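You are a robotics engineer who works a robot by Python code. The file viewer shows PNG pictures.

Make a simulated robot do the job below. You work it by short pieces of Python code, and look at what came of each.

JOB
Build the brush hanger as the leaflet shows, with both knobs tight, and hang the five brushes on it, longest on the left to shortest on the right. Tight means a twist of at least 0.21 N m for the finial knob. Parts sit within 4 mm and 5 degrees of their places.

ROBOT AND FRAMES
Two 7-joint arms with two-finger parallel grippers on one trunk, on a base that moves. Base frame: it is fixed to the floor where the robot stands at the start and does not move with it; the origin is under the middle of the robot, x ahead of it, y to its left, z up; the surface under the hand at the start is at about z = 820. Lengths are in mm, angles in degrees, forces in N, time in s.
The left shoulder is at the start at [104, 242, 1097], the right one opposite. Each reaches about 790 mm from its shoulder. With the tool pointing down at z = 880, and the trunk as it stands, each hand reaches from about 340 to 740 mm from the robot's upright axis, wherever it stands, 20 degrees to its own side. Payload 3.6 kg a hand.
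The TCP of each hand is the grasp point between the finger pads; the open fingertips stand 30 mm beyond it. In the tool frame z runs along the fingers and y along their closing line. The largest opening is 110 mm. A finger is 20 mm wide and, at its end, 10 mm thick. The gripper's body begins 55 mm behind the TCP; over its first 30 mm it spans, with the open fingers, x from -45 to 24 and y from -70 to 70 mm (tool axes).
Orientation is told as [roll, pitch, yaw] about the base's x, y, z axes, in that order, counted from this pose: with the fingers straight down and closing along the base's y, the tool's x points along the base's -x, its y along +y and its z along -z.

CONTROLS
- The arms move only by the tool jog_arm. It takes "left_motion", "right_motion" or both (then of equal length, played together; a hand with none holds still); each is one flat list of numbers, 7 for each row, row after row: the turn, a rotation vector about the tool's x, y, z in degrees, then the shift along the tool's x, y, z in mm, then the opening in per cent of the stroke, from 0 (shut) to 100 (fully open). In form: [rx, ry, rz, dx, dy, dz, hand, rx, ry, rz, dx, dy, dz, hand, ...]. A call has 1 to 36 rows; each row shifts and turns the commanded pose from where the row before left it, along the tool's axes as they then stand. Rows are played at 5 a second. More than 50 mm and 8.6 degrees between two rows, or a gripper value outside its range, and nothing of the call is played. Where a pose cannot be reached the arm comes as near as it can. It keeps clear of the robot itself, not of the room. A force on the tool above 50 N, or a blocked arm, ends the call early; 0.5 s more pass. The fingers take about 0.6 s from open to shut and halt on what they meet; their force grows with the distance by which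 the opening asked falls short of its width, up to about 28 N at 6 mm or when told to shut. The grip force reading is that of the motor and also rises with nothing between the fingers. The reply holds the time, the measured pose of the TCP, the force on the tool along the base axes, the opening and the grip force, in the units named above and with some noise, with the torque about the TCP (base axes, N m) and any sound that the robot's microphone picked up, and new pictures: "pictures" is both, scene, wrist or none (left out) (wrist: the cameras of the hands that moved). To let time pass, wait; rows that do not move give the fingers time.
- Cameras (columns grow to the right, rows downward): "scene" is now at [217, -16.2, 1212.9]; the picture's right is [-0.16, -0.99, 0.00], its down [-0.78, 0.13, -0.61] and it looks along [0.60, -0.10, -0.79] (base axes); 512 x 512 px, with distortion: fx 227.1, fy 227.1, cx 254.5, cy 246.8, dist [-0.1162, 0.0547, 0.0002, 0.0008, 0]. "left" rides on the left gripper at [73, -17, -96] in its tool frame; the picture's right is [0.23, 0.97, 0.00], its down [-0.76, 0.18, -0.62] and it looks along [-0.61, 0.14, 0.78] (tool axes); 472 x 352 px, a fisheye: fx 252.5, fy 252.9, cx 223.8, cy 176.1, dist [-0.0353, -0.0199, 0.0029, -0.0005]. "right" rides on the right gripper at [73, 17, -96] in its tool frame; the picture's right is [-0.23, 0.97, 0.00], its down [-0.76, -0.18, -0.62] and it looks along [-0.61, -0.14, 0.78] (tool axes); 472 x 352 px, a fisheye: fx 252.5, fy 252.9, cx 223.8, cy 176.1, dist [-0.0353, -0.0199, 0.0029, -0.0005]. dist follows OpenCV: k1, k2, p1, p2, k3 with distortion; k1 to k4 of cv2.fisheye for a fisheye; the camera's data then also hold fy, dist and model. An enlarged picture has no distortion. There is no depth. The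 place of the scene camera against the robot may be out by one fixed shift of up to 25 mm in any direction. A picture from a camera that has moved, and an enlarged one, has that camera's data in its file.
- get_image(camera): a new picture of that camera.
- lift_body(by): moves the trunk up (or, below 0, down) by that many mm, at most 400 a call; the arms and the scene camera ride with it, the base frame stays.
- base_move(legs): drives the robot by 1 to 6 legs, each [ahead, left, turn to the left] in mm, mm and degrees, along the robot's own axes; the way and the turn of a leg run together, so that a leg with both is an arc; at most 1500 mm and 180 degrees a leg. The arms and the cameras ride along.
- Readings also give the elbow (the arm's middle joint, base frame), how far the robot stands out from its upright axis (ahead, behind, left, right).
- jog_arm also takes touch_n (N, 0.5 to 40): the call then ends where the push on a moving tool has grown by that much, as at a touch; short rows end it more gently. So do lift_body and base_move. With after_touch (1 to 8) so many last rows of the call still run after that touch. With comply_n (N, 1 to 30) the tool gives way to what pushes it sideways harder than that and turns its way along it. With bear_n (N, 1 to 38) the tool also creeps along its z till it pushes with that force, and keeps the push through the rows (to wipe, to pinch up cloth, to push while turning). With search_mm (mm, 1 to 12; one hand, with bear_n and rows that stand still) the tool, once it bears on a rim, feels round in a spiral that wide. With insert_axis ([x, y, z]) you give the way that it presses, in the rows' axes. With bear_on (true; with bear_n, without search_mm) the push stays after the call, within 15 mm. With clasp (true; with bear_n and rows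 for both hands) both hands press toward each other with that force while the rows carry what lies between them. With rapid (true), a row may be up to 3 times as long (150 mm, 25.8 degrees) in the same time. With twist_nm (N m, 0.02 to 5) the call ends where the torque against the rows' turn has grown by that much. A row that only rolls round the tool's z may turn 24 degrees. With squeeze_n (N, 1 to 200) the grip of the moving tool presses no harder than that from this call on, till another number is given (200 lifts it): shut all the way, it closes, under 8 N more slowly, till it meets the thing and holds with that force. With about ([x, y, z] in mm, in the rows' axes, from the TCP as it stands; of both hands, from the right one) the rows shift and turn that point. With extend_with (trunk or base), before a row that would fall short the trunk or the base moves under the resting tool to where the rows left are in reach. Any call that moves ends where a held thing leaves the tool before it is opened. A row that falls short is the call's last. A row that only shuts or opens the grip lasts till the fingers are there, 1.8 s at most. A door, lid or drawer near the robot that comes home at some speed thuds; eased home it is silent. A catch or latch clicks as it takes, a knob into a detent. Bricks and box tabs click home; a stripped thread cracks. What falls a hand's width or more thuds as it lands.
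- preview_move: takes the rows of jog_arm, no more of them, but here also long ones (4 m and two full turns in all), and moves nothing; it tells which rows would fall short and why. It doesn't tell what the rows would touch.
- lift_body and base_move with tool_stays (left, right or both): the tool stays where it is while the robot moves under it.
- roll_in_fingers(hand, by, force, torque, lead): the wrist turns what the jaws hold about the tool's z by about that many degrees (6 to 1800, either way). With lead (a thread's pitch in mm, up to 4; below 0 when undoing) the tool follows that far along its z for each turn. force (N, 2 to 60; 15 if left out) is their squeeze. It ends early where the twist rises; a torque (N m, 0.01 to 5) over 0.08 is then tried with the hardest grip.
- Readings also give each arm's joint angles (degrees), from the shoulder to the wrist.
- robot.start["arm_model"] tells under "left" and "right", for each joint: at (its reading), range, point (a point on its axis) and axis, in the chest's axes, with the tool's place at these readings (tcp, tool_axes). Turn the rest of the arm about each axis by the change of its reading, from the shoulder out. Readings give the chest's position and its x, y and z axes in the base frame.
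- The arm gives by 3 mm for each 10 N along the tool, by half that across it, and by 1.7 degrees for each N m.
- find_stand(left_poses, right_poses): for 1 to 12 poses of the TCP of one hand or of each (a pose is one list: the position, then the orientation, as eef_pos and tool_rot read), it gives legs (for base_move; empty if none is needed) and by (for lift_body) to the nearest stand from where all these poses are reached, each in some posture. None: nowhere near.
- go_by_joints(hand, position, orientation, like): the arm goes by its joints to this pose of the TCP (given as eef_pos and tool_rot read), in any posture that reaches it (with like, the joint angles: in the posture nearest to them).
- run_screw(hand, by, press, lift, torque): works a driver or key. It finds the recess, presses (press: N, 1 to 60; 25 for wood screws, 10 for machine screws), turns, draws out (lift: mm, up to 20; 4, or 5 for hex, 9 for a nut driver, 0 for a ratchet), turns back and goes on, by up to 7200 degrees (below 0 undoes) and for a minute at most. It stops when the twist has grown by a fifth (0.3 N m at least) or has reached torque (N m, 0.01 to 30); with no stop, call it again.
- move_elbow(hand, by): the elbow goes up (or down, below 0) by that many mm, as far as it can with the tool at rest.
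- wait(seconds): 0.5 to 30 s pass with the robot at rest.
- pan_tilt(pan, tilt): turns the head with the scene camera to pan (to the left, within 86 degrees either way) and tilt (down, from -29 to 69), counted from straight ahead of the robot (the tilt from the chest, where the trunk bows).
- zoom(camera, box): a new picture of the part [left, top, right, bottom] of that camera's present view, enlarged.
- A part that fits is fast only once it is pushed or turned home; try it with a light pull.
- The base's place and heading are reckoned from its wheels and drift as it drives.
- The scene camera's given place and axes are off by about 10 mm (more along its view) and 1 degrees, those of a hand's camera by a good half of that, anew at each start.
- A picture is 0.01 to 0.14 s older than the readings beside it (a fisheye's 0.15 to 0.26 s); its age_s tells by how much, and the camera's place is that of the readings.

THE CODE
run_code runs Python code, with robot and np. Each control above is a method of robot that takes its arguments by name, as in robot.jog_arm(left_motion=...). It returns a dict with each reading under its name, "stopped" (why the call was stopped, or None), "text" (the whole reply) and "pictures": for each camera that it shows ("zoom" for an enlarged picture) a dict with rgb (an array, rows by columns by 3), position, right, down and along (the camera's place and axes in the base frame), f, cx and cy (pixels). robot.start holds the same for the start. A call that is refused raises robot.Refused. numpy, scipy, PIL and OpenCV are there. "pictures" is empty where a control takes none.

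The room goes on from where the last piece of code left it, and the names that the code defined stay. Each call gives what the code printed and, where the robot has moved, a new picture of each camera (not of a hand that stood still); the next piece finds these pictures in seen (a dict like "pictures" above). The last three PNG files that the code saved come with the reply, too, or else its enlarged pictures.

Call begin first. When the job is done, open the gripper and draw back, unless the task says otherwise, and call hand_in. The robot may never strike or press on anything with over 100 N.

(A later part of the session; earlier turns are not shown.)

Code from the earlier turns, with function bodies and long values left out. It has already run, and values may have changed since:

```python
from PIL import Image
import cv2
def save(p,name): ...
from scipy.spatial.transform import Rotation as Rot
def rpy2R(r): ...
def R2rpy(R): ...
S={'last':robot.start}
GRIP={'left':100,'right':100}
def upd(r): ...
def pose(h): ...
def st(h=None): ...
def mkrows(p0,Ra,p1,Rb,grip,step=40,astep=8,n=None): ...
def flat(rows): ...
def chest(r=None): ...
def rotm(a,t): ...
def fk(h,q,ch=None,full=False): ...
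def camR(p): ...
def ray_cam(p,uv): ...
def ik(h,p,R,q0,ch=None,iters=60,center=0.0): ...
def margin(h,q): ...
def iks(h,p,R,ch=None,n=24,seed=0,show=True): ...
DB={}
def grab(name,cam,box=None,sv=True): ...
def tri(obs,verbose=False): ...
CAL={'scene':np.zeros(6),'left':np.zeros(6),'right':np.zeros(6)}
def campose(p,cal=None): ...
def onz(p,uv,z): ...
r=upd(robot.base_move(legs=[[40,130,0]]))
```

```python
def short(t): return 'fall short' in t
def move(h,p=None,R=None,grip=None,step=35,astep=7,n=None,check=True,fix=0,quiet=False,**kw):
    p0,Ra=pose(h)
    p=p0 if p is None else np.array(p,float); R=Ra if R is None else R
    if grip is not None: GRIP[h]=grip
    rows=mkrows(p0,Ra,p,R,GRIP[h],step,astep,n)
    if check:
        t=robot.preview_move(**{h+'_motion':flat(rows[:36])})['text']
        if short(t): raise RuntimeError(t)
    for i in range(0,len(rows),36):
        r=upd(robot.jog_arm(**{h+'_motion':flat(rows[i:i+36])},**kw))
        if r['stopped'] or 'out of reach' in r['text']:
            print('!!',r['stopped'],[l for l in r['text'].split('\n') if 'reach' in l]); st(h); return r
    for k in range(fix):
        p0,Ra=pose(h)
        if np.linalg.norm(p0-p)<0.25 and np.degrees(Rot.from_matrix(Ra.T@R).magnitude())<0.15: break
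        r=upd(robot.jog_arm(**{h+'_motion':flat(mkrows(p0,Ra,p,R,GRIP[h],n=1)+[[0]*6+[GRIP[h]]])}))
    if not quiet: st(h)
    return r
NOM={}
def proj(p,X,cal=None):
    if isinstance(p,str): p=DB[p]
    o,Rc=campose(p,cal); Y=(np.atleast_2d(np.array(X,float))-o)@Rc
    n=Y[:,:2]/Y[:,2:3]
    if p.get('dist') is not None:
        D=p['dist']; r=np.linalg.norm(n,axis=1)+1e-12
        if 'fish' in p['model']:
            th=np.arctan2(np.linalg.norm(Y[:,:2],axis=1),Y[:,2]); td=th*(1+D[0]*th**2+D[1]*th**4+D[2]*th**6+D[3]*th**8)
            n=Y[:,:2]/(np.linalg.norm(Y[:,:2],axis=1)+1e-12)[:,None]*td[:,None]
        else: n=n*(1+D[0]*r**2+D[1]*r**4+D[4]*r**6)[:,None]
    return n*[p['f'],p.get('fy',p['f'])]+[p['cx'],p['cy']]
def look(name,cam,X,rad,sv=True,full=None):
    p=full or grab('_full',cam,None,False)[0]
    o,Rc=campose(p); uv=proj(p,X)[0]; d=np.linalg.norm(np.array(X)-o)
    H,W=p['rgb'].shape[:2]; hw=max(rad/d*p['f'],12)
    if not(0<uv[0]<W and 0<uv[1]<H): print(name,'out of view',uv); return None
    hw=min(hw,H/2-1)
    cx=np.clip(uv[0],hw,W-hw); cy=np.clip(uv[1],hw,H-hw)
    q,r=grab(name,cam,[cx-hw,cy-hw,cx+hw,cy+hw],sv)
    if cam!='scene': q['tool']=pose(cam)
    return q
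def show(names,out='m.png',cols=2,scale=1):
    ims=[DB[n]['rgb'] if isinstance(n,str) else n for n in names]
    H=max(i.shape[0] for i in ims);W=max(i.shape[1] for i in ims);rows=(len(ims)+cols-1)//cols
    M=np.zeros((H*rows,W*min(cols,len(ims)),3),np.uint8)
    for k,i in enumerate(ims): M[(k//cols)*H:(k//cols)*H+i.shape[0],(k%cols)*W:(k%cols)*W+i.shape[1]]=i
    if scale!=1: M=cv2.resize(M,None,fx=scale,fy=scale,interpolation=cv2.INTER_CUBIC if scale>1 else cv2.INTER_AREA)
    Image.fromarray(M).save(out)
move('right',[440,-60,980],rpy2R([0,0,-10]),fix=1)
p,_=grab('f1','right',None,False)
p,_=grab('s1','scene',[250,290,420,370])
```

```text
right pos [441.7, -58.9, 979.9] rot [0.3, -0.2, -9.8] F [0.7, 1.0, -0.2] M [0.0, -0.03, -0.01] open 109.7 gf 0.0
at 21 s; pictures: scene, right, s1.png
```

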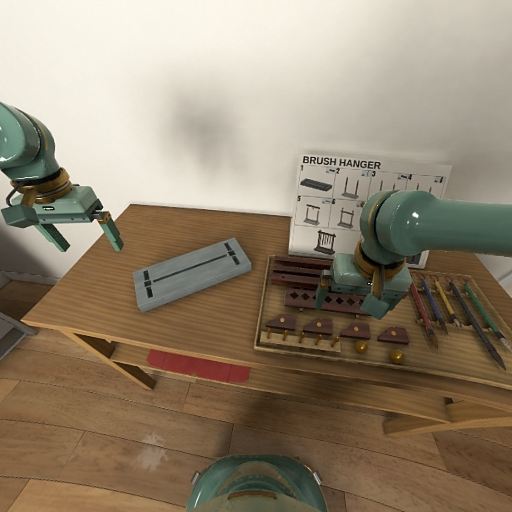

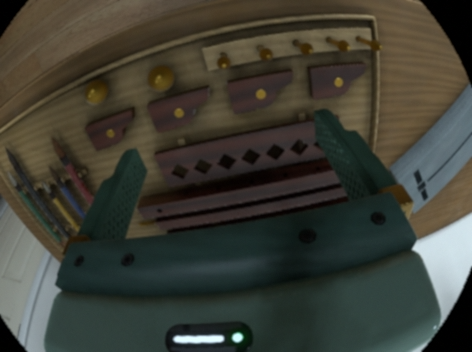

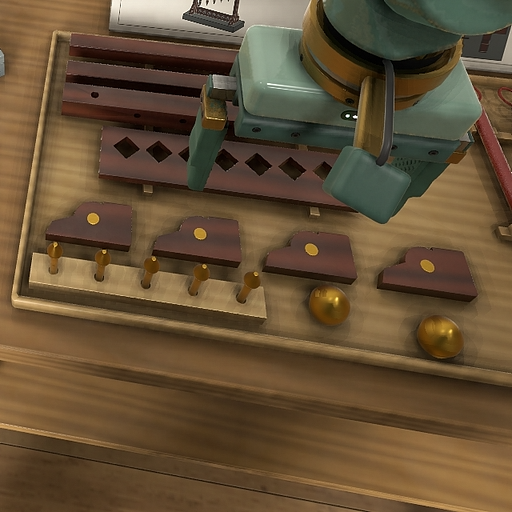

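```python
DISC=onz('f1',[(338,81),(261,93),(178,112),(111,133)],836); print(DISC)
print(onz('s1',[(93,219),(200,233),(311,249),(427,267)],836))
def finddisc(p,X):
    im=p['rgb'].astype(float); g=cv2.GaussianBlur(im,(0,0),1.5)
    s=(g[...,1]-g[...,2])
    uv=proj(p,X)[0]; o,_=campose(p); rpx=5.5*p['f']/np.linalg.norm(o-X)
    best=None
    yel=(s/(g[...,1]+10)>0.45)&(g[...,1]/(g[...,0]+1)>0.55)
    n,lab,stt,cen=cv2.connectedComponentsWithStats(yel.astype(np.uint8))
    for i in range(1,n):
        a=stt[i,4]
        if not(0.25*np.pi*rpx**2<a<1.6*np.pi*rpx**2): continue
        m=(lab==i).astype(np.uint8)
        ring=(cv2.dilate(m,np.ones((15,15)))>0)&~(cv2.dilate(m,np.ones((9,9)))>0)
        if np.mean(s[ring]/(g[...,1][ring]+10)<0.25)<0.97: continue
        lo=np.median(s[ring]); hi=np.median(s[m>0]); reg=cv2.dilate(m,np.ones((9,9)))>0
        w=np.clip(((s-lo)/(hi-lo)-0.25)*2,0,1)*reg; yy,xx=np.mgrid[:s.shape[0],:s.shape[1]]
        c=np.array([(w*xx).sum(),(w*yy).sum()])/w.sum()
        C=np.cov(np.array([xx[reg],yy[reg]]),aweights=w[reg]+1e-9); fill=w.sum()/(4*np.pi*np.sqrt(np.linalg.det(C)))
        if fill<0.96: continue
        d=np.linalg.norm(c-uv)
        if best is None or d<best[0]: best=(d,c)
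    return None if best is None else best[1]
OBS=[]
def discshot(cam,tag):
    full=grab('_full',cam,None,False)[0]; out=[]
    for i in range(4):
        q=look(f'{tag}_{i}',cam,DISC[i],28,False,full)
        if q is None: continue
        c=finddisc(q,DISC[i]); im=q['rgb'].copy()
        if c is not None:
            OBS.append((f'{tag}_{i}',f'd{i}',c)); cv2.drawMarker(im,tuple(int(round(x)) for x in c),(0,255,0),0,12,1)
        out.append(im)
    return out
a=discshot('right','r0'); b=discshot('scene','s0'); show(a+b,cols=4,scale=0.6); print(OBS)
```

```text
[[ 477.22   54.14  836.  ]
 [ 463.98  -29.07  836.  ]
 [ 450.1  -115.    836.  ]
 [ 437.58 -198.94  836.  ]]
[[ 475.56   62.91  836.  ]
 [ 463.15  -25.43  836.  ]
 [ 449.44 -113.72  836.  ]
 [ 434.59 -202.16  836.  ]]
[('r0_0', 'd0', array([211.41, 272.06])), ('r0_1', 'd1', array([223.58, 264.45])), ('r0_2', 'd2', array([255.62, 257.25])), ('r0_3', 'd3', array([250.41, 253.48])), ('s0_0', 'd0', array([203.36, 261.17])), ('s0_1', 'd1', array([234.85, 263.35])), ('s0_2', 'd2', array([252.48, 262.6 ])), ('s0_3', 'd3', array([288.91, 270.13]))]
at 21 s; pictures: m.png
```

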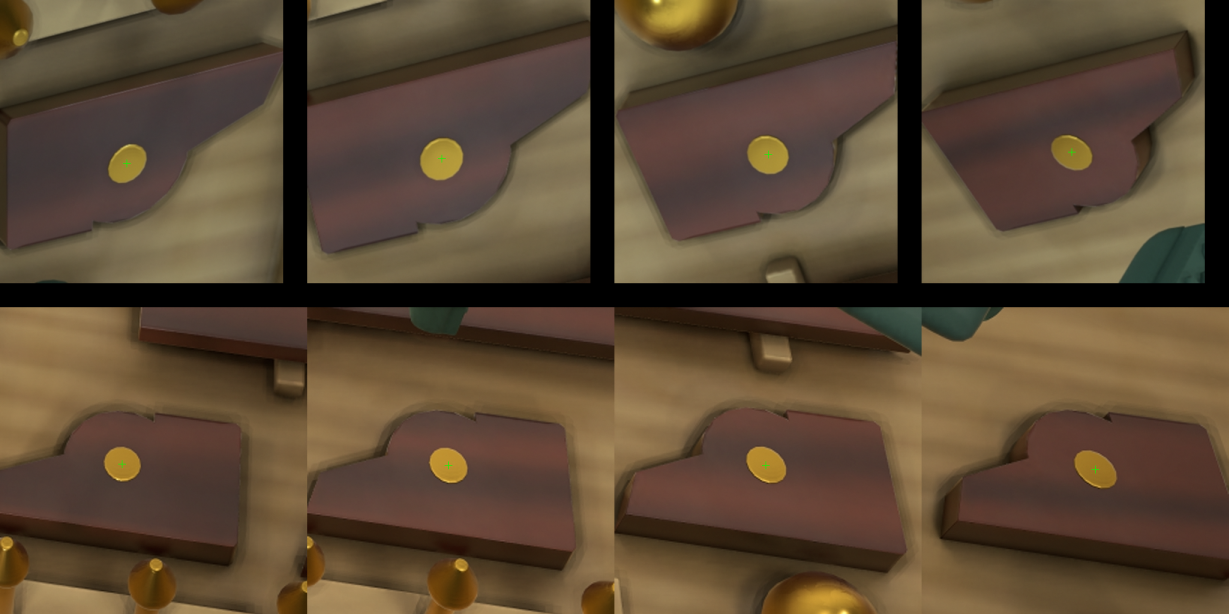

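```python
ims=[]
poses=[([450,-60,940],[0,0,-10]),([450,-70,960],[0,0,40]),([450,-70,970],[0,0,90]),([430,-60,980],[0,-25,50]),([400,-60,960],[0,-30,0]),([420,-130,970],[25,-10,-10]),([450,-40,980],[0,0,-55]),([430,-60,1050],[0,-10,-10])]
for k,(pp,rr) in enumerate(poses):
    try:
        r=move('right',pp,rpy2R(rr)); 
    except RuntimeError as e: print(k,e); continue
    upd(robot.wait(seconds=0.6)); print(S['last']['right_joint angles'],S['last']['chest position'])
    ims+=discshot('right',f'r{k+1}')
show(ims,cols=8,scale=0.35); print(len(OBS))
```

```text
right pos [449.4, -59.6, 938.0] rot [-0.1, 0.1, -10.3] F [-0.1, -0.5, -1.0] M [-0.03, 0.02, 0.03] open 109.7 gf 0.0
[87.4, 47.1, -96.0, 117.5, 108.3, -98.1, 111.8] [83.7, 130.3, 1221.0]
right pos [449.3, -70.7, 961.9] rot [0.3, 0.1, 40.0] F [-0.5, 0.2, -0.6] M [0.0, -0.01, 0.04] open 109.7 gf 0.1
[86.3, 49.5, -90.5, 118.8, 112.6, -103.8, 62.3] [83.7, 130.2, 1221.0]
right pos [449.8, -70.7, 970.1] rot [-0.6, -0.2, 90.3] F [0.0, -0.4, 0.6] M [0.05, -0.04, 0.01] open 109.7 gf 0.1
[82.9, 49.7, -84.9, 119.7, 113.9, -108.5, 14.3] [83.7, 130.2, 1221.0]
r3_3 out of view [204.04 -43.36]
right pos [430.1, -59.5, 980.2] rot [0.0, -24.8, 50.1] F [-0.8, 1.3, 0.3] M [-0.01, 0.01, 0.01] open 109.7 gf 0.2
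[71.5, 64.3, -76.6, 135.1, 89.7, -79.8, 43.7] [83.6, 130.2, 1221.0]
r4_3 out of view [ 61.51 -19.03]
4 right hand would fall short: row 6, 7, 8 (row 6: joint 4 at its end (1 is at the shoulder); short by 6.0 mm and 6.0 degrees; the last pose is in reach with the trunk moved by 50.0 mm; with extend_with the robot looks for a place from which the rows are in reach)
right pos [421.0, -130.4, 969.7] rot [24.9, -10.0, -9.9] F [0.6, 0.1, -0.2] M [0.02, -0.03, -0.02] open 109.7 gf 0.1
[66.4, 79.0, -74.4, 131.5, 98.1, -66.4, 76.8] [83.7, 130.2, 1221.0]
right pos [449.2, -39.6, 980.2] rot [0.0, -0.1, -55.2] F [-0.5, -0.5, -0.1] M [-0.03, 0.0, -0.01] open 109.7 gf 0.0
[88.0, 44.3, -88.7, 118.6, 116.5, -107.8, 163.8] [83.7, 130.3, 1221.0]
right pos [428.7, -60.9, 1050.4] rot [0.1, -10.0, -10.2] F [0.6, -0.1, 1.2] M [0.01, -0.01, -0.02] open 109.7 gf 0.0
[92.7, 50.1, -81.5, 131.4, 121.4, -118.0, 130.2] [84.1, 130.3, 1220.7]
32
at 37 s; pictures: scene, right, m.png
```

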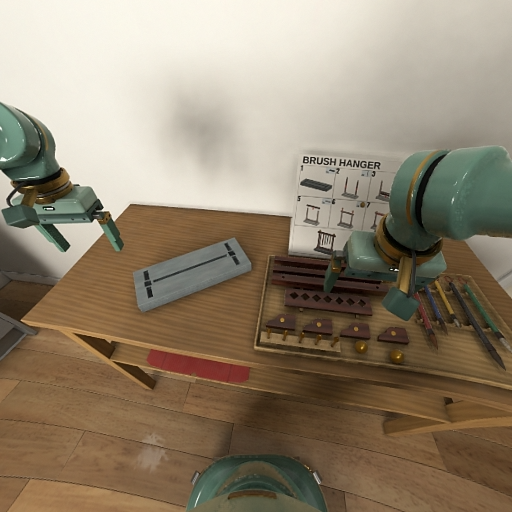

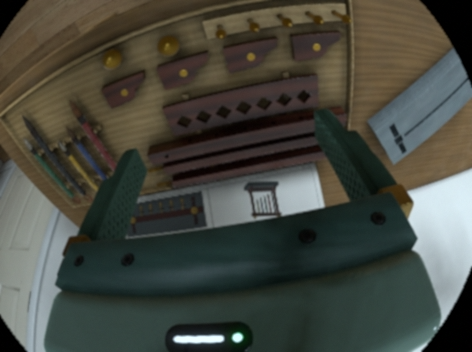

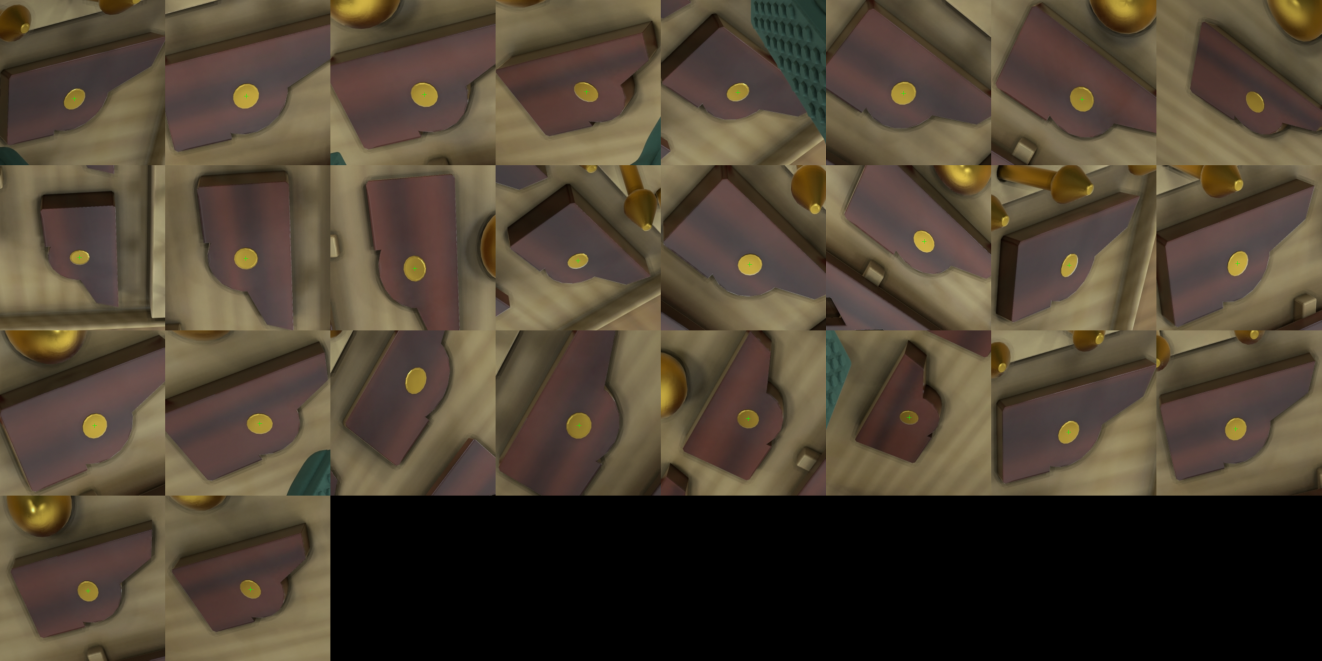

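```python
from scipy.optimize import least_squares
PT={f'd{i}':DISC[i].copy() for i in range(4)}
def BA(cams,verbose=True,obs=None):
    obs=[o for o in (obs or OBS) if DB[o[0]]['cam'] in cams]
    names=sorted({o[1] for o in obs})
    x0=np.r_[np.concatenate([CAL[c] for c in cams]),np.concatenate([PT[n] for n in names])]
    def un(x):
        return {c:x[6*i:6*i+6] for i,c in enumerate(cams)},{n:x[6*len(cams)+3*i:6*len(cams)+3*i+3] for i,n in enumerate(names)}
    def f(x):
        cal,pt=un(x); r=[]
        for im,n,uv in obs:
            p=DB[im]; o,Rc=campose(p,cal); d=ray_cam(p,uv)[0]; Y=Rc.T@(pt[n]-o)
            e=Y-d*(Y@d); r+=list(e/0.3)
        for c in cams: r+=list(cal[c]/(np.array([6,6,6,.7,.7,.7])*(2.5 if c=='scene' else 1)))
        return np.array(r)
    s=least_squares(f,x0,loss='soft_l1'); cal,pt=un(s.x); CAL.update(cal); PT.update(pt)
    res=np.linalg.norm(s.fun[:3*len(obs)].reshape(-1,3),axis=1)*0.3
    if verbose:
        sd=np.sqrt(np.diag(np.linalg.inv(s.jac.T@s.jac)))
        for i,c in enumerate(cams): print(c,cal[c],'sd',sd[6*i:6*i+6])
        for n in names: print(n,pt[n])
        print('res',' '.join(f'{o[0]}:{r:.2f}' for o,r in zip(obs,res)))
BA(['right'])
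move('right',[470,-280,1050],rpy2R([0,0,-10]))
ims=[]
poses=[([470,60,1020],[0,0,-10]),([460,0,960],[0,0,-10]),([470,0,970],[0,0,-60]),([470,0,990],[0,0,-100]),([450,0,990],[0,-20,-50]),([460,60,970],[-25,-10,-10]),([470,20,990],[0,0,30])]
for k,(pp,rr) in enumerate(poses):
    try:
        r=move('left',pp,rpy2R(rr)); 
    except RuntimeError as e: print(k,e); continue
    upd(robot.wait(seconds=0.6)); print(S['last']['left_joint angles'],S['last']['chest position'])
    ims+=discshot('left',f'l{k+1}')
show(ims,cols=8,scale=0.35); print(len(OBS))
BA(['right','left'])
```

```text
right [-5.85  2.01 -4.56  0.33  1.53 -0.51] sd [0.8  0.57 0.93 0.12 0.22 0.17]
d0 [477.05  58.39 838.08]
d1 [464.51 -28.27 838.57]
d2 [ 452.   -114.38  838.81]
d3 [ 439.93 -201.05  837.64]
res r0_0:1.32 r0_1:1.23 r0_2:1.26 r0_3:1.41 r1_0:0.59 r1_1:0.17 r1_2:0.16 r1_3:0.16 r2_0:0.57 r2_1:0.61 r2_2:0.62 r3_0:0.76 r3_1:1.03 r3_2:0.97 r4_0:0.65 r4_1:0.39 r4_2:0.65 r6_0:0.30 r6_1:0.06 r6_2:0.26 r6_3:0.11 r7_1:0.54 r7_2:0.57 r7_3:0.50 r8_0:0.08 r8_1:0.03 r8_2:0.14 r8_3:0.20
right pos [470.8, -279.2, 1049.8] rot [0.2, 0.0, -9.6] F [-1.6, 0.4, 0.4] M [-0.02, 0.0, 0.01] open 109.7 gf 0.1
left pos [469.0, 61.8, 1019.1] rot [0.1, 0.0, -10.0] F [-0.3, 0.4, -0.6] M [-0.02, -0.02, 0.0] open 109.8 gf 0.1
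[98.2, 0.4, -93.1, 85.5, 124.8, -105.4, 108.5] [83.7, 129.2, 1219.9]
left pos [460.0, -0.5, 959.4] rot [0.2, 0.0, -10.1] F [-0.1, -0.1, -0.3] M [-0.01, -0.03, 0.01] open 109.8 gf 0.0
[90.8, -11.5, -95.9, 72.1, 116.9, -100.9, 105.5] [83.7, 129.3, 1219.9]
left pos [468.1, -0.5, 971.0] rot [-0.2, 0.1, -60.2] F [0.1, -0.8, -0.4] M [0.03, 0.01, 0.03] open 109.8 gf 0.1
[87.0, -11.6, -88.8, 69.9, 115.0, -109.1, 56.5] [83.7, 129.2, 1219.9]
left pos [471.5, 1.3, 989.3] rot [0.2, -0.4, -99.8] F [1.4, -1.3, -0.2] M [0.02, 0.01, 0.02] open 109.8 gf 0.0
[84.8, -11.4, -82.3, 71.0, 114.6, -117.0, 20.4] [83.7, 129.1, 1220.1]
left pos [449.3, 0.4, 990.7] rot [0.5, -19.9, -50.2] F [0.2, -0.2, 0.0] M [-0.02, -0.03, -0.01] open 109.8 gf 0.0
[82.4, -1.0, -84.8, 95.9, 92.5, -99.8, 75.9] [83.1, 130.7, 1219.7]
left pos [460.3, 61.4, 968.9] rot [-25.2, -9.8, -9.6] F [0.5, -0.4, 0.3] M [0.01, 0.01, -0.05] open 109.8 gf 0.0
[73.4, 15.2, -78.3, 103.7, 92.0, -87.0, 98.1] [83.1, 130.7, 1219.7]
left pos [470.0, 17.3, 991.0] rot [-0.3, -0.1, 30.0] F [0.3, 0.8, 0.5] M [-0.01, -0.04, -0.01] open 109.8 gf 0.1
[91.0, -7.6, -90.4, 75.9, 118.6, -107.7, 148.0] [83.5, 129.6, 1221.7]
l7_2 out of view [136.67 -10.66]
l7_3 out of view [ 92.05 -48.24]
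54
right [-3.52  1.1  -4.28  0.33  0.67  0.33] sd [0.7  0.54 0.75 0.11 0.16 0.11]
left [ -4.89  -1.68 -12.03   0.25   0.22   0.59] sd [0.97 1.   0.8  0.2  0.2  0.14]
d0 [479.38  58.33 837.11]
d1 [465.21 -28.13 836.89]
d2 [ 450.85 -114.41  836.94]
d3 [ 436.52 -200.35  836.86]
res r0_0:1.77 r0_1:1.42 r0_2:1.22 r0_3:1.07 r1_0:0.28 r1_1:0.08 r1_2:0.28 r1_3:0.46 r2_0:1.15 r2_1:0.87 r2_2:0.76 r3_0:0.35 r3_1:0.70 r3_2:0.74 r4_0:1.44 r4_1:1.33 r4_2:1.48 r6_0:0.58 r6_1:0.76 r6_2:0.72 r6_3:0.67 r7_1:0.34 r7_2:0.28 r7_3:0.48 r8_0:0.13 r8_1:0.07 r8_2:0.05 r8_3:0.06 l1_0:0.62 l1_1:0.52 l1_2:0.41 l2_0:0.64 l2_1:0.33 l2_2:0.35 l3_0:1.20 l3_1:1.16 l3_2:1.08 l4_0:0.40 l4_1:0.24 l4_2:0.16 l5_0:0.90 l5_1:0.68 l5_2:0.45 l5_3:0.31 l6_0:0.19 l6_1:0.30 l6_2:0.56 l6_3:0.66 l7_0:1.63 l7_1:1.64
at 57 s; pictures: scene, right, left, m.png
```

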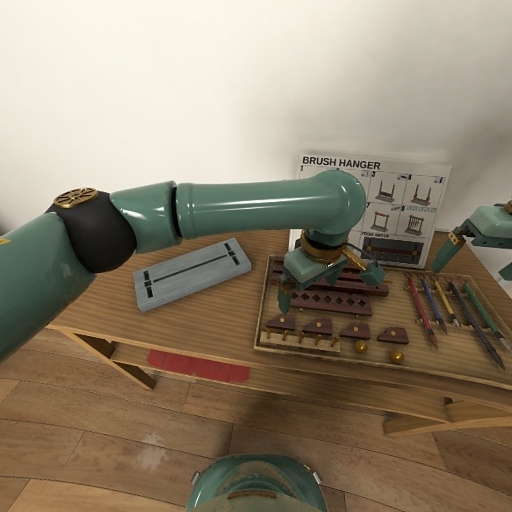

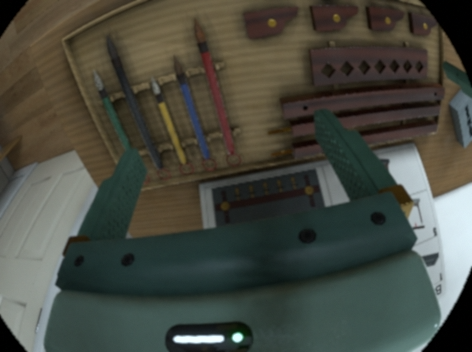

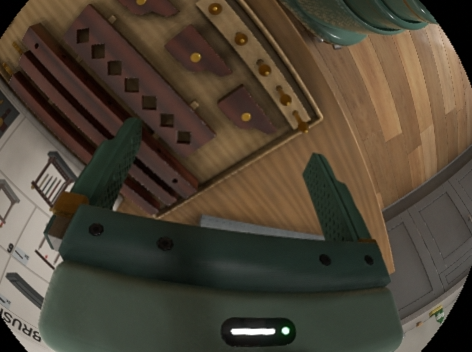

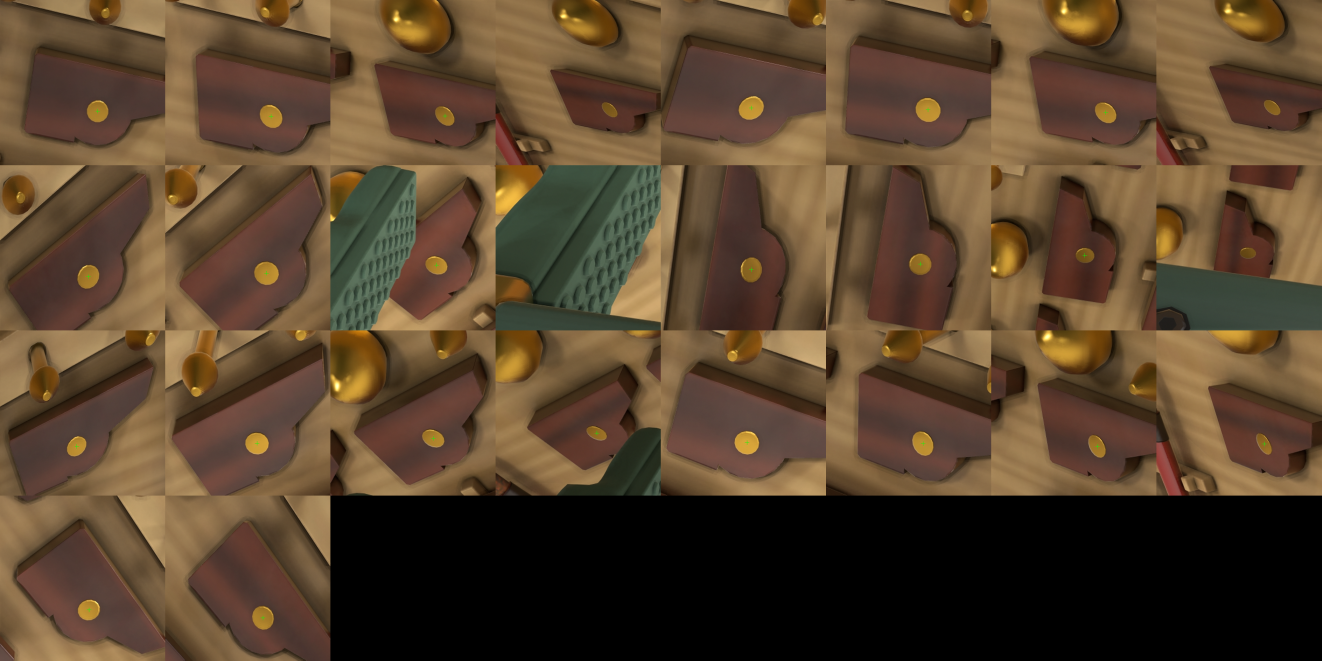

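```python
for n,p in DB.items():
    if n.endswith('_1') and 'tool' in p:
        tp,tR=p['tool']; print(n,tR.T@(p['position']-tp),np.degrees(Rot.from_matrix(tR.T@camR(p)).as_rotvec()),p['age_s'])
for im,n,uv in OBS:
    p=DB[im]
    if p['cam']=='scene': continue
    o,Rc=campose(p); d=Rc@ray_cam(p,uv)[0]; Y=PT[n]-o; print(im,Y-d*(Y@d))
for i in range(4):
    upd(robot.wait(seconds=1.0)); st('left'); q=look('tmp','left',DISC[0],28,False); print(q['position'],q['cx'],q['cy'],finddisc(q,DISC[0])-[q['cx'],q['cy']],q['f'])
```

```text
r0_1 [ 74.07  15.25 -94.98] [-27.37 -34.42  98.75] 0.171
r1_1 [ 73.04  16.57 -98.2 ] [-27.5  -34.59  98.65] 0.157
r2_1 [ 72.17  16.72 -95.35] [-27.42 -34.52  98.81] 0.16
r3_1 [ 71.33  17.35 -96.47] [-27.34 -34.59  98.83] 0.179
r4_1 [ 72.62  18.02 -94.42] [-27.4  -34.47  98.62] 0.166
r6_1 [ 73.48  17.45 -95.76] [-27.56 -34.57  98.7 ] 0.169
r7_1 [ 72.37  17.22 -97.23] [-27.37 -34.61  98.79] 0.172
r8_1 [ 71.68  17.99 -95.8 ] [-27.28 -34.38  98.84] 0.175
l1_1 [ 73.13 -17.6  -95.63] [-32.5  -25.87  73.64] 0.23
l2_1 [ 74.54 -17.04 -97.33] [-32.55 -25.71  73.66] 0.232
l3_1 [ 71.86 -15.86 -95.82] [-32.6  -25.67  73.81] 0.219
l4_1 [ 72.61 -17.2  -96.51] [-32.5  -25.73  73.82] 0.238
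l5_1 [ 72.8  -18.12 -94.65] [-32.47 -25.69  73.68] 0.241
l6_1 [ 73.77 -18.06 -95.32] [-32.47 -25.61  73.74] 0.244
l7_1 [ 71.47 -15.04 -94.85] [-32.52 -25.75  73.87] 0.247
r0_0 [1.39 0.66 0.88]
r0_1 [1.29 0.29 0.52]
r0_2 [ 1.14 -0.13  0.43]
r0_3 [ 0.89 -0.36  0.49]
r1_0 [-0.07 -0.23 -0.14]
r1_1 [-0.07 -0.   -0.03]
r1_2 [-0.16  0.19 -0.13]
r1_3 [-0.11  0.33 -0.3 ]
r2_0 [-0.15  0.95  0.63]
r2_1 [-0.06  0.83  0.27]
r2_2 [-0.    0.76 -0.02]
r3_0 [-0.33 -0.05 -0.11]
r3_1 [-0.36 -0.51 -0.31]
r3_2 [-0.43 -0.6  -0.11]
r4_0 [ 1.26 -0.13  0.69]
r4_1 [ 1.08 -0.74  0.23]
r4_2 [ 0.79 -1.21  0.28]
r6_0 [-0.16 -0.35 -0.44]
r6_1 [-0.26 -0.55 -0.46]
r6_2 [-0.36 -0.55 -0.28]
r6_3 [-0.54 -0.35 -0.18]
r7_1 [-0.12  0.3  -0.1 ]
r7_2 [-0.19  0.17 -0.13]
r7_3 [-0.39  0.19 -0.21]
r8_0 [-0.11  0.06 -0.03]
r8_1 [-0.07 -0.01 -0.03]
r8_2 [-0.02 -0.04  0.01]
r8_3 [-0.01  0.05 -0.03]
l1_0 [-0.37  0.49 -0.11]
l1_1 [-0.3   0.38 -0.19]
l1_2 [-0.33  0.17 -0.17]
l2_0 [ 0.26 -0.59 -0.06]
l2_1 [ 0.27 -0.14  0.12]
l2_2 [0.32 0.13 0.05]
l3_0 [-1.09  0.41 -0.32]
l3_1 [-0.97  0.48 -0.4 ]
l3_2 [-0.96  0.32 -0.4 ]
l4_0 [ 0.17 -0.36  0.05]
l4_1 [ 0.12 -0.19  0.09]
l4_2 [-0.05 -0.12  0.1 ]
l5_0 [0.43 0.76 0.19]
l5_1 [ 0.45  0.5  -0.01]
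l5_2 [0.43 0.14 0.06]
l5_3 [ 0.28 -0.01  0.12]
l6_0 [0.16 0.07 0.07]
l6_1 [ 0.2  -0.14  0.17]
l6_2 [ 0.26 -0.3   0.39]
l6_3 [ 0.19 -0.35  0.53]
l7_0 [-1.03 -1.05 -0.69]
l7_1 [-1.19 -1.09 -0.32]
left pos [468.7, 16.9, 991.8] rot [-0.3, -0.1, 30.2] F [0.3, -0.1, 0.0] M [0.04, -0.03, 0.03] open 109.8 gf 0.1
[ 414.   -31.7 1086.6] 79.4 704.5 [ 160.13 -420.36] 1760.8
left pos [468.6, 16.8, 991.8] rot [-0.3, -0.1, 30.2] F [0.0, -0.3, -0.5] M [-0.01, -0.01, 0.01] open 109.8 gf 0.0
[ 414.   -31.7 1086.6] 79.4 704.5 [ 160.18 -420.21] 1760.8
left pos [468.6, 16.8, 991.8] rot [-0.3, -0.1, 30.2] F [0.5, 0.4, 0.2] M [-0.01, 0.03, 0.01] open 109.8 gf 0.1
[ 414.   -31.7 1086.6] 79.4 704.5 [ 160.16 -420.2 ] 1760.8
left pos [468.6, 16.8, 991.8] rot [-0.3, -0.1, 30.2] F [0.1, -0.2, 0.8] M [0.02, 0.0, 0.0] open 109.8 gf 0.1
[ 414.   -31.7 1086.6] 79.4 704.5 [ 160.16 -420.15] 1760.8
at 61 s; pictures: scene, 164_zoom.png, 167_zoom.png, 170_zoom.png
```

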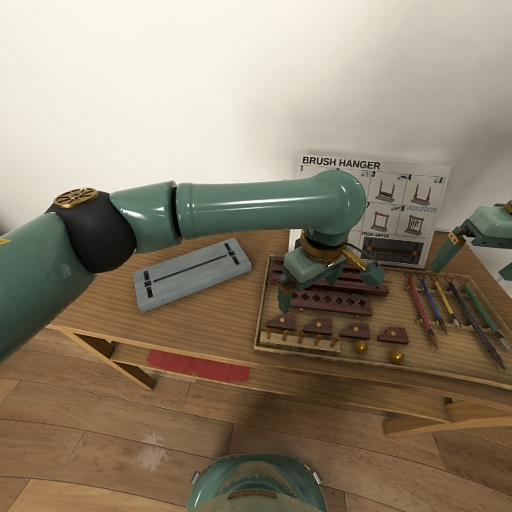

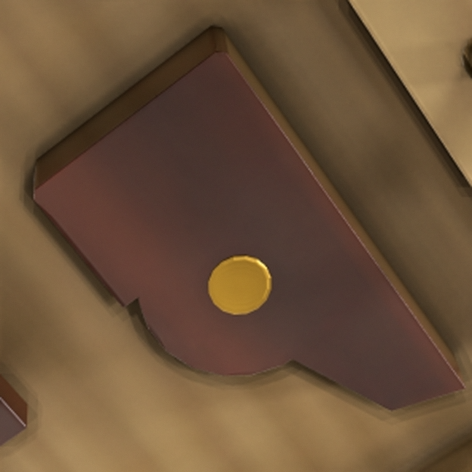

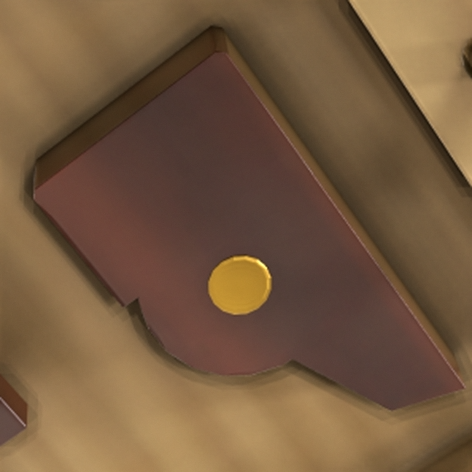

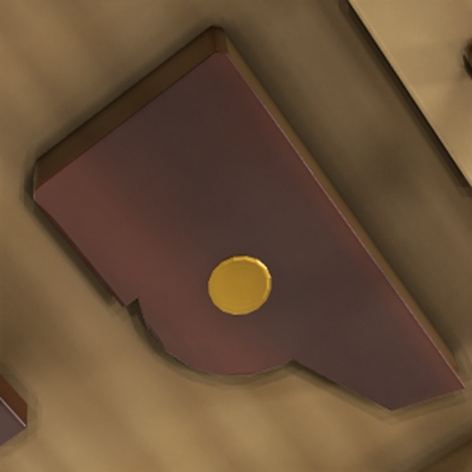

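```python
MOUNT={}
for c in ['left','right']:
    L=[p for p in DB.values() if p['cam']==c and 'tool' in p]
    MOUNT[c]=(np.mean([p['tool'][1].T@(p['position']-p['tool'][0]) for p in L],0),Rot.from_matrix([p['tool'][1].T@camR(p) for p in L]).mean().as_matrix())
    print(c,MOUNT[c][0])
WT=[0.0,0.0]
def campose(p,cal=None):
    c=(cal or CAL)[p['cam']]
    Rn=camR(p); U,_,Vt=np.linalg.svd(Rn); Rn=U@Vt; o=np.array(p['position'],float)
    if 'tool' in p and p['cam']!='scene':
        tp,tR=p['tool']; mp,mR=MOUNT[p['cam']]
        o=o+WT[0]*(tp+tR@mp-o)
        if WT[1]: Rn=Rn@Rot.from_rotvec(WT[1]*Rot.from_matrix(Rn.T@tR@mR).as_rotvec()).as_matrix()
    return o+Rn@c[:3], Rn@Rot.from_rotvec(np.radians(c[3:6])).as_matrix()
def rms():
    e=[]
    for im,n,uv in OBS:
        p=DB[im]
        if p['cam']=='scene': continue
        o,Rc=campose(p); d=Rc@ray_cam(p,uv)[0]; Y=PT[n]-o; e.append(np.linalg.norm(Y-d*(Y@d)))
    return np.sqrt(np.mean(np.square(e))),np.median(e)
for w in [(0,0),(0.5,0),(1,0),(1,1),(.5,.5),(-0.5,0)]:
    WT[:]=w; BA(['right','left'],False); print(w,rms(),CAL['right'],CAL['left'])
```

```text
left [ 72.93 -17.06 -95.76]
right [ 72.64  17.03 -96.06]
(0, 0) (np.float64(0.8221015744566512), np.float64(0.6014771084974868)) [-3.52  1.1  -4.28  0.33  0.67  0.33] [ -4.89  -1.68 -12.03   0.25   0.22   0.59]
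(0.5, 0) (np.float64(0.5432552517067952), np.float64(0.4199241209889664)) [-5.11  0.87 -4.99  0.2   0.99  0.49] [ -4.34  -1.58 -12.6    0.28   0.2    0.55]
(1, 0) (np.float64(0.7830646963337876), np.float64(0.602660419782918)) [-6.44  0.54 -5.74  0.01  1.28  0.52] [ -3.86  -1.05 -13.09   0.32   0.2    0.43]
(1, 1) (np.float64(0.7266727947240417), np.float64(0.42014520216684503)) [-5.88  2.48 -6.99  0.29  1.17  0.35] [ -3.48  -0.29 -13.87   0.4    0.17   0.22]
(0.5, 0.5) (np.float64(0.4283549642871425), np.float64(0.36473049305950955)) [-4.99  2.15 -5.71  0.38  0.98  0.36] [ -3.98  -1.15 -13.09   0.33   0.2    0.37]
(-0.5, 0) (np.float64(1.3525531401296922), np.float64(0.7855713142008526)) [-1.75  1.81 -2.89  0.59  0.31  0.17] [ -4.99  -1.55 -10.86   0.31   0.17   0.55]
at 61 s; pictures: none, as the robot has not moved
```

```python
WT[:]=(.5,.5); BA(['right','left'],False)
def camtool(c):
    mp,mR=MOUNT[c]; k=CAL[c]; return mp+mR@k[:3], mR@Rot.from_rotvec(np.radians(k[3:])).as_matrix()
def toolpose(p):
    o,Rc=campose(p); cp,cR=camtool(p['cam']); tR=Rc@cR.T; return o-tR@cp,tR
def t2w(p,X):
    if isinstance(p,str): p=DB[p]
    tp,tR=toolpose(p); return np.array(X,float)@tR.T+tp
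def draw(p,polys,color=(0,255,0),im=None,closed=True,sc=1):
    if isinstance(p,str): p=DB[p]
    if im is None:
        im=p['rgb'].copy()
        if sc!=1: im=cv2.resize(im,None,fx=sc,fy=sc,interpolation=cv2.INTER_CUBIC)
    for P in polys:
        uv=(proj(p,P)+0.5)*sc-0.5
        if np.abs(uv).max()>1e4: continue
        if len(uv)==1: cv2.drawMarker(im,tuple(int(round(x)) for x in uv[0]),color,0,10,1)
        else: cv2.polylines(im,[np.round(uv*16).astype(np.int32)],closed,color,1,cv2.LINE_AA,4)
    return im
move('left',[520,300,1050],rpy2R([0,0,0]))
ims=[]
for c in ['left','right']:
    tp,tR=pose(c)
    for s in [-1,1]:
        q=look(f'fg{c}{s}',c,tp+tR@[0,s*55,15],28,False)
        ims.append(draw(q,[t2w(q,[[10,s*54.9,30],[-10,s*54.9,30],[-10,s*54.9,0],[10,s*54.9,0]]),t2w(q,[[10,s*54.9,30],[10,s*64.9,30],[10,s*64.9,0],[10,s*54.9,0]])],(255,0,0)))
show(ims)
```

```text
left pos [521.7, 302.4, 1050.0] rot [-0.1, -0.1, -0.2] F [-0.2, 0.5, 0.1] M [-0.06, 0.01, -0.02] open 109.8 gf 0.1
at 63 s; pictures: scene, left, m.png
```

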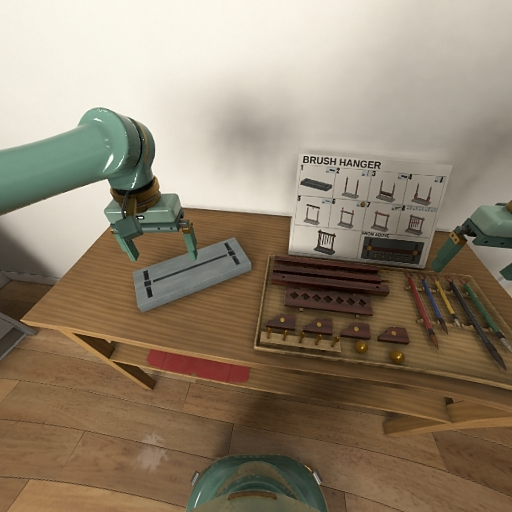

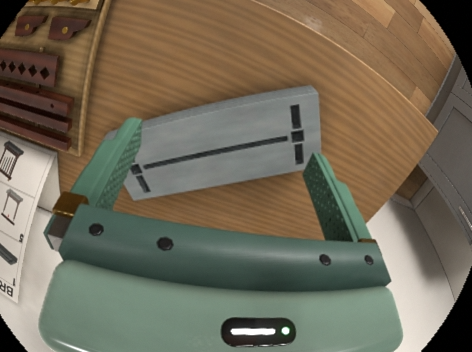

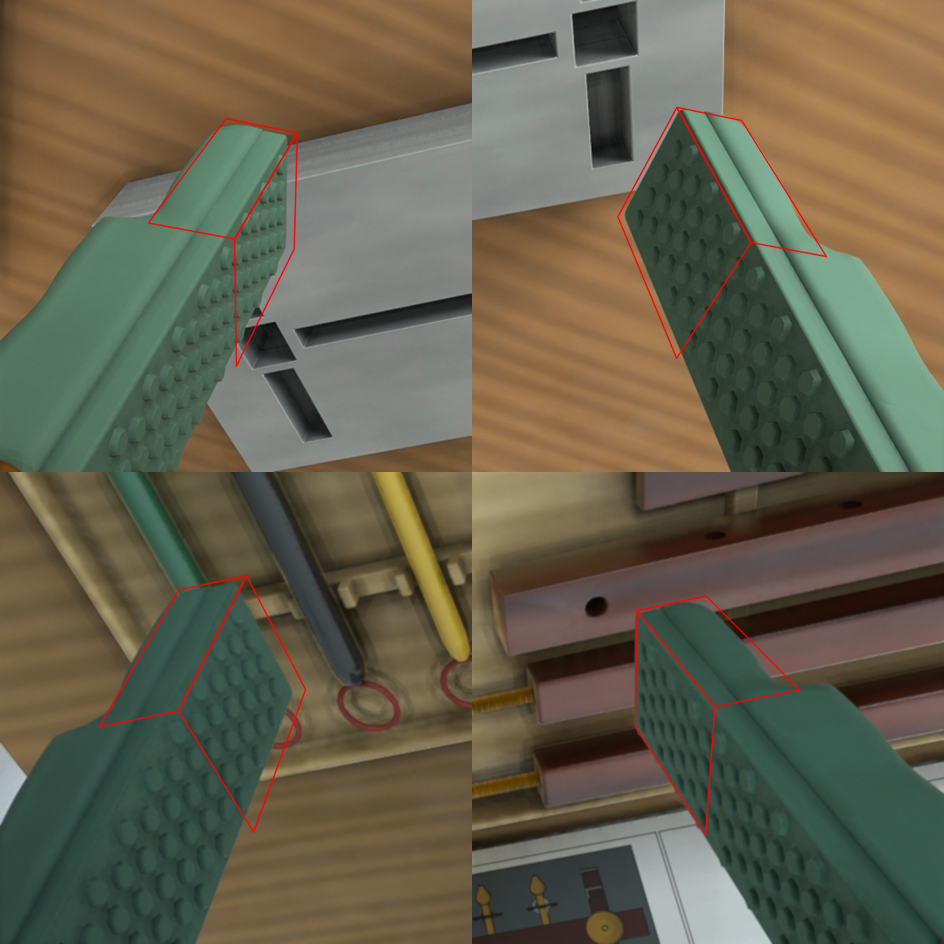

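```python
FOBS=[('fgleft-1',[10,-55.6,30],(288,137)),('fgleft-1',[-10,-55.6,30],(286,243)),('fgleft1',[10,55.6,30],(210,110)),('fgleft1',[-10,55.6,30],(153,215)),
('fgright-1',[10,-55.6,30],(238,111)),('fgright-1',[-10,-55.6,30],(292,218)),('fgright1',[10,55.6,30],(165,140)),('fgright1',[-10,55.6,30],(164,255))]
def BA(cams,verbose=True,obs=None):
    obs=[o for o in (obs or OBS) if DB[o[0]]['cam'] in cams]
    names=sorted({o[1] for o in obs})
    x0=np.r_[np.concatenate([CAL[c] for c in cams]),np.concatenate([PT[n] for n in names])]
    def un(x):
        return {c:x[6*i:6*i+6] for i,c in enumerate(cams)},{n:x[6*len(cams)+3*i:6*len(cams)+3*i+3] for i,n in enumerate(names)}
    rays=[ray_cam(DB[im],uv)[0] for im,n,uv in obs]
    def f(x):
        cal,pt=un(x); r=[]; cache={}
        for (im,n,uv),d in zip(obs,rays):
            if im not in cache: cache[im]=campose(DB[im],cal)
            o,Rc=cache[im]; Y=Rc.T@(pt[n]-o)
            e=Y-d*(Y@d); r+=list(e/0.4)
        for im,X,uv in FOBS:
            c=DB[im]['cam']
            if c not in cams: continue
            mp,mR=MOUNT[c]; k=cal[c]; o=mp+mR@k[:3]; Rc=mR@Rot.from_rotvec(np.radians(k[3:])).as_matrix()
            d=ray_cam(DB[im],uv)[0]; Y=Rc.T@(np.array(X)-o); r+=list((Y-d*(Y@d))/0.3)
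        for c in cams: r+=list(cal[c]/(np.array([6,6,8,.7,.7,.7])*(2.5 if c=='scene' else 1)))
        return np.array(r)
    s=least_squares(f,x0,loss='soft_l1'); cal,pt=un(s.x); CAL.update(cal); PT.update(pt)
    res=np.linalg.norm(s.fun[:3*len(obs)].reshape(-1,3),axis=1)*0.4
    if verbose:
        sd=np.sqrt(np.diag(np.linalg.inv(s.jac.T@s.jac)))
        for i,c in enumerate(cams): print(c,cal[c],'sd',sd[6*i:6*i+6])
        for n in names: print(n,pt[n])
        print('rms',np.sqrt(np.mean(res**2)),'max',res.max(),'fing',np.linalg.norm(s.fun[3*len(obs):-6*len(cams)].reshape(-1,3),axis=1)*.3)
BA(['right','left'])
SL=np.array([587,417,852.]);SR=np.array([700,200,852.])
move('left',[585,410,930],rpy2R([0,0,27])); upd(robot.wait(seconds=.6))
look('bL1','left',SL,52,False)
move('left',[680,200,930],rpy2R([0,0,27])); upd(robot.wait(seconds=.6))
look('bR1','left',SR,52,False)
look('bLs','scene',SL,60,False);
move('left',[560,420,1050],rpy2R([0,0,27])); upd(robot.wait(seconds=.6))
look('bRs','scene',SR,60,False);
show(['bL1','bR1','bLs','bRs'])
```

```text
right [-3.63  1.66 -5.6   0.32  0.71  0.31] sd [0.51 0.37 0.42 0.09 0.13 0.11]
left [ -3.38  -1.26 -12.3    0.37   0.04   0.38] sd [0.51 0.62 0.45 0.14 0.14 0.11]
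d0 [479.58  58.9  836.75]
d1 [465.49 -27.89 836.54]
d2 [ 451.24 -114.68  836.29]
d3 [ 437.   -201.27  836.28]
rms 0.4476150184171761 max 0.7728942894379077 fing [0.73 0.89 0.19 0.62 0.66 0.73 0.16 0.06]
left pos [584.0, 409.0, 930.7] rot [0.3, 0.0, 26.6] F [-0.1, -0.4, -0.1] M [0.07, -0.01, -0.03] open 109.8 gf 0.2
Traceback (most recent call last):
  File "code19", line 35, in <module>
    move('left',[680,200,930],rpy2R([0,0,27])); upd(robot.wait(seconds=.6))
    ~~~~^^^^^^^^^^^^^^^^^^^^^^^^^^^^^^^^^^^^^^
  File "code12", line 10, in move
    if short(t): raise RuntimeError(t)
                 ^^^^^^^^^^^^^^^^^^^^^
RuntimeError: left hand would fall short: row 7 (row 7: the arm is stretched; short by 12.0 mm and 0.0 degrees; the last pose is in reach with the trunk moved by -150.0 mm; with extend_with the robot looks for a place from which the rows are in reach)
at 66 s; pictures: scene, left, 187_zoom.png
```

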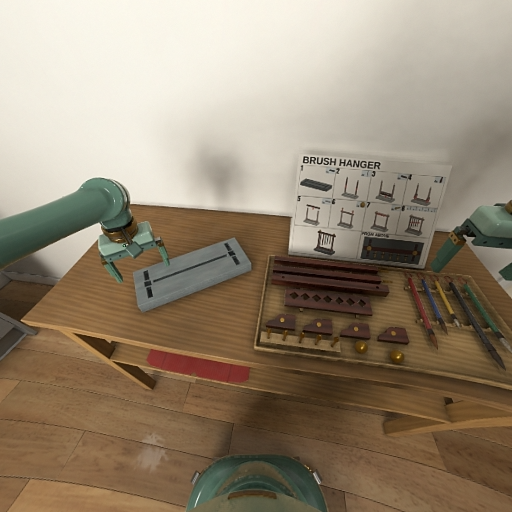

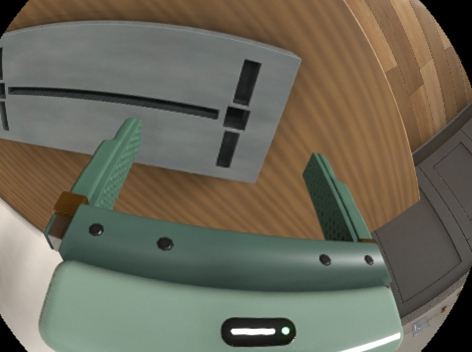

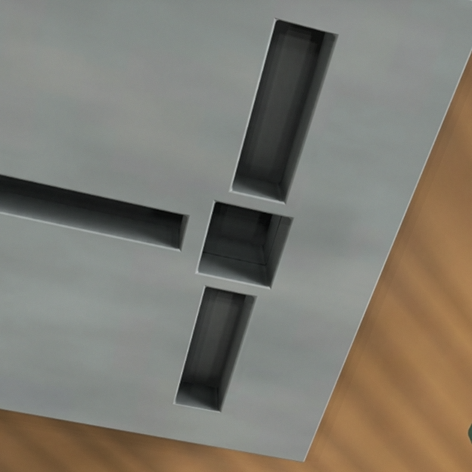

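```python
move('left',[670,200,930],rpy2R([0,-20,10])); upd(robot.wait(seconds=.6))
look('bR1','left',SR,60,False)
look('bL2','left',SL,60,False)
move('left',[560,420,1050],rpy2R([0,0,-30])); upd(robot.wait(seconds=.6))
look('bR3','left',SR,60,False)
look('bL3','left',SL,60,False)
move('left',[520,520,1050],rpy2R([0,0,0]))
look('bLs','scene',SL,60,False);
look('bRs','scene',SR,60,False);
show(['bR1','bL2','bR3','bL3','bLs','bRs'],cols=3)
```

```text
left pos [670.4, 199.6, 930.9] rot [0.3, -19.6, 10.4] F [-0.1, -0.4, 0.3] M [-0.02, 0.0, 0.0] open 109.8 gf 0.0
left pos [562.6, 421.7, 1047.9] rot [-0.4, -0.4, -30.2] F [-0.3, 1.1, -0.1] M [-0.07, 0.02, -0.01] open 109.8 gf 0.0
left pos [520.2, 519.2, 1050.9] rot [0.2, 0.0, 0.3] F [0.4, 0.0, -0.5] M [0.03, 0.01, -0.02] open 109.8 gf 0.0
at 72 s; pictures: scene, left, m.png
```

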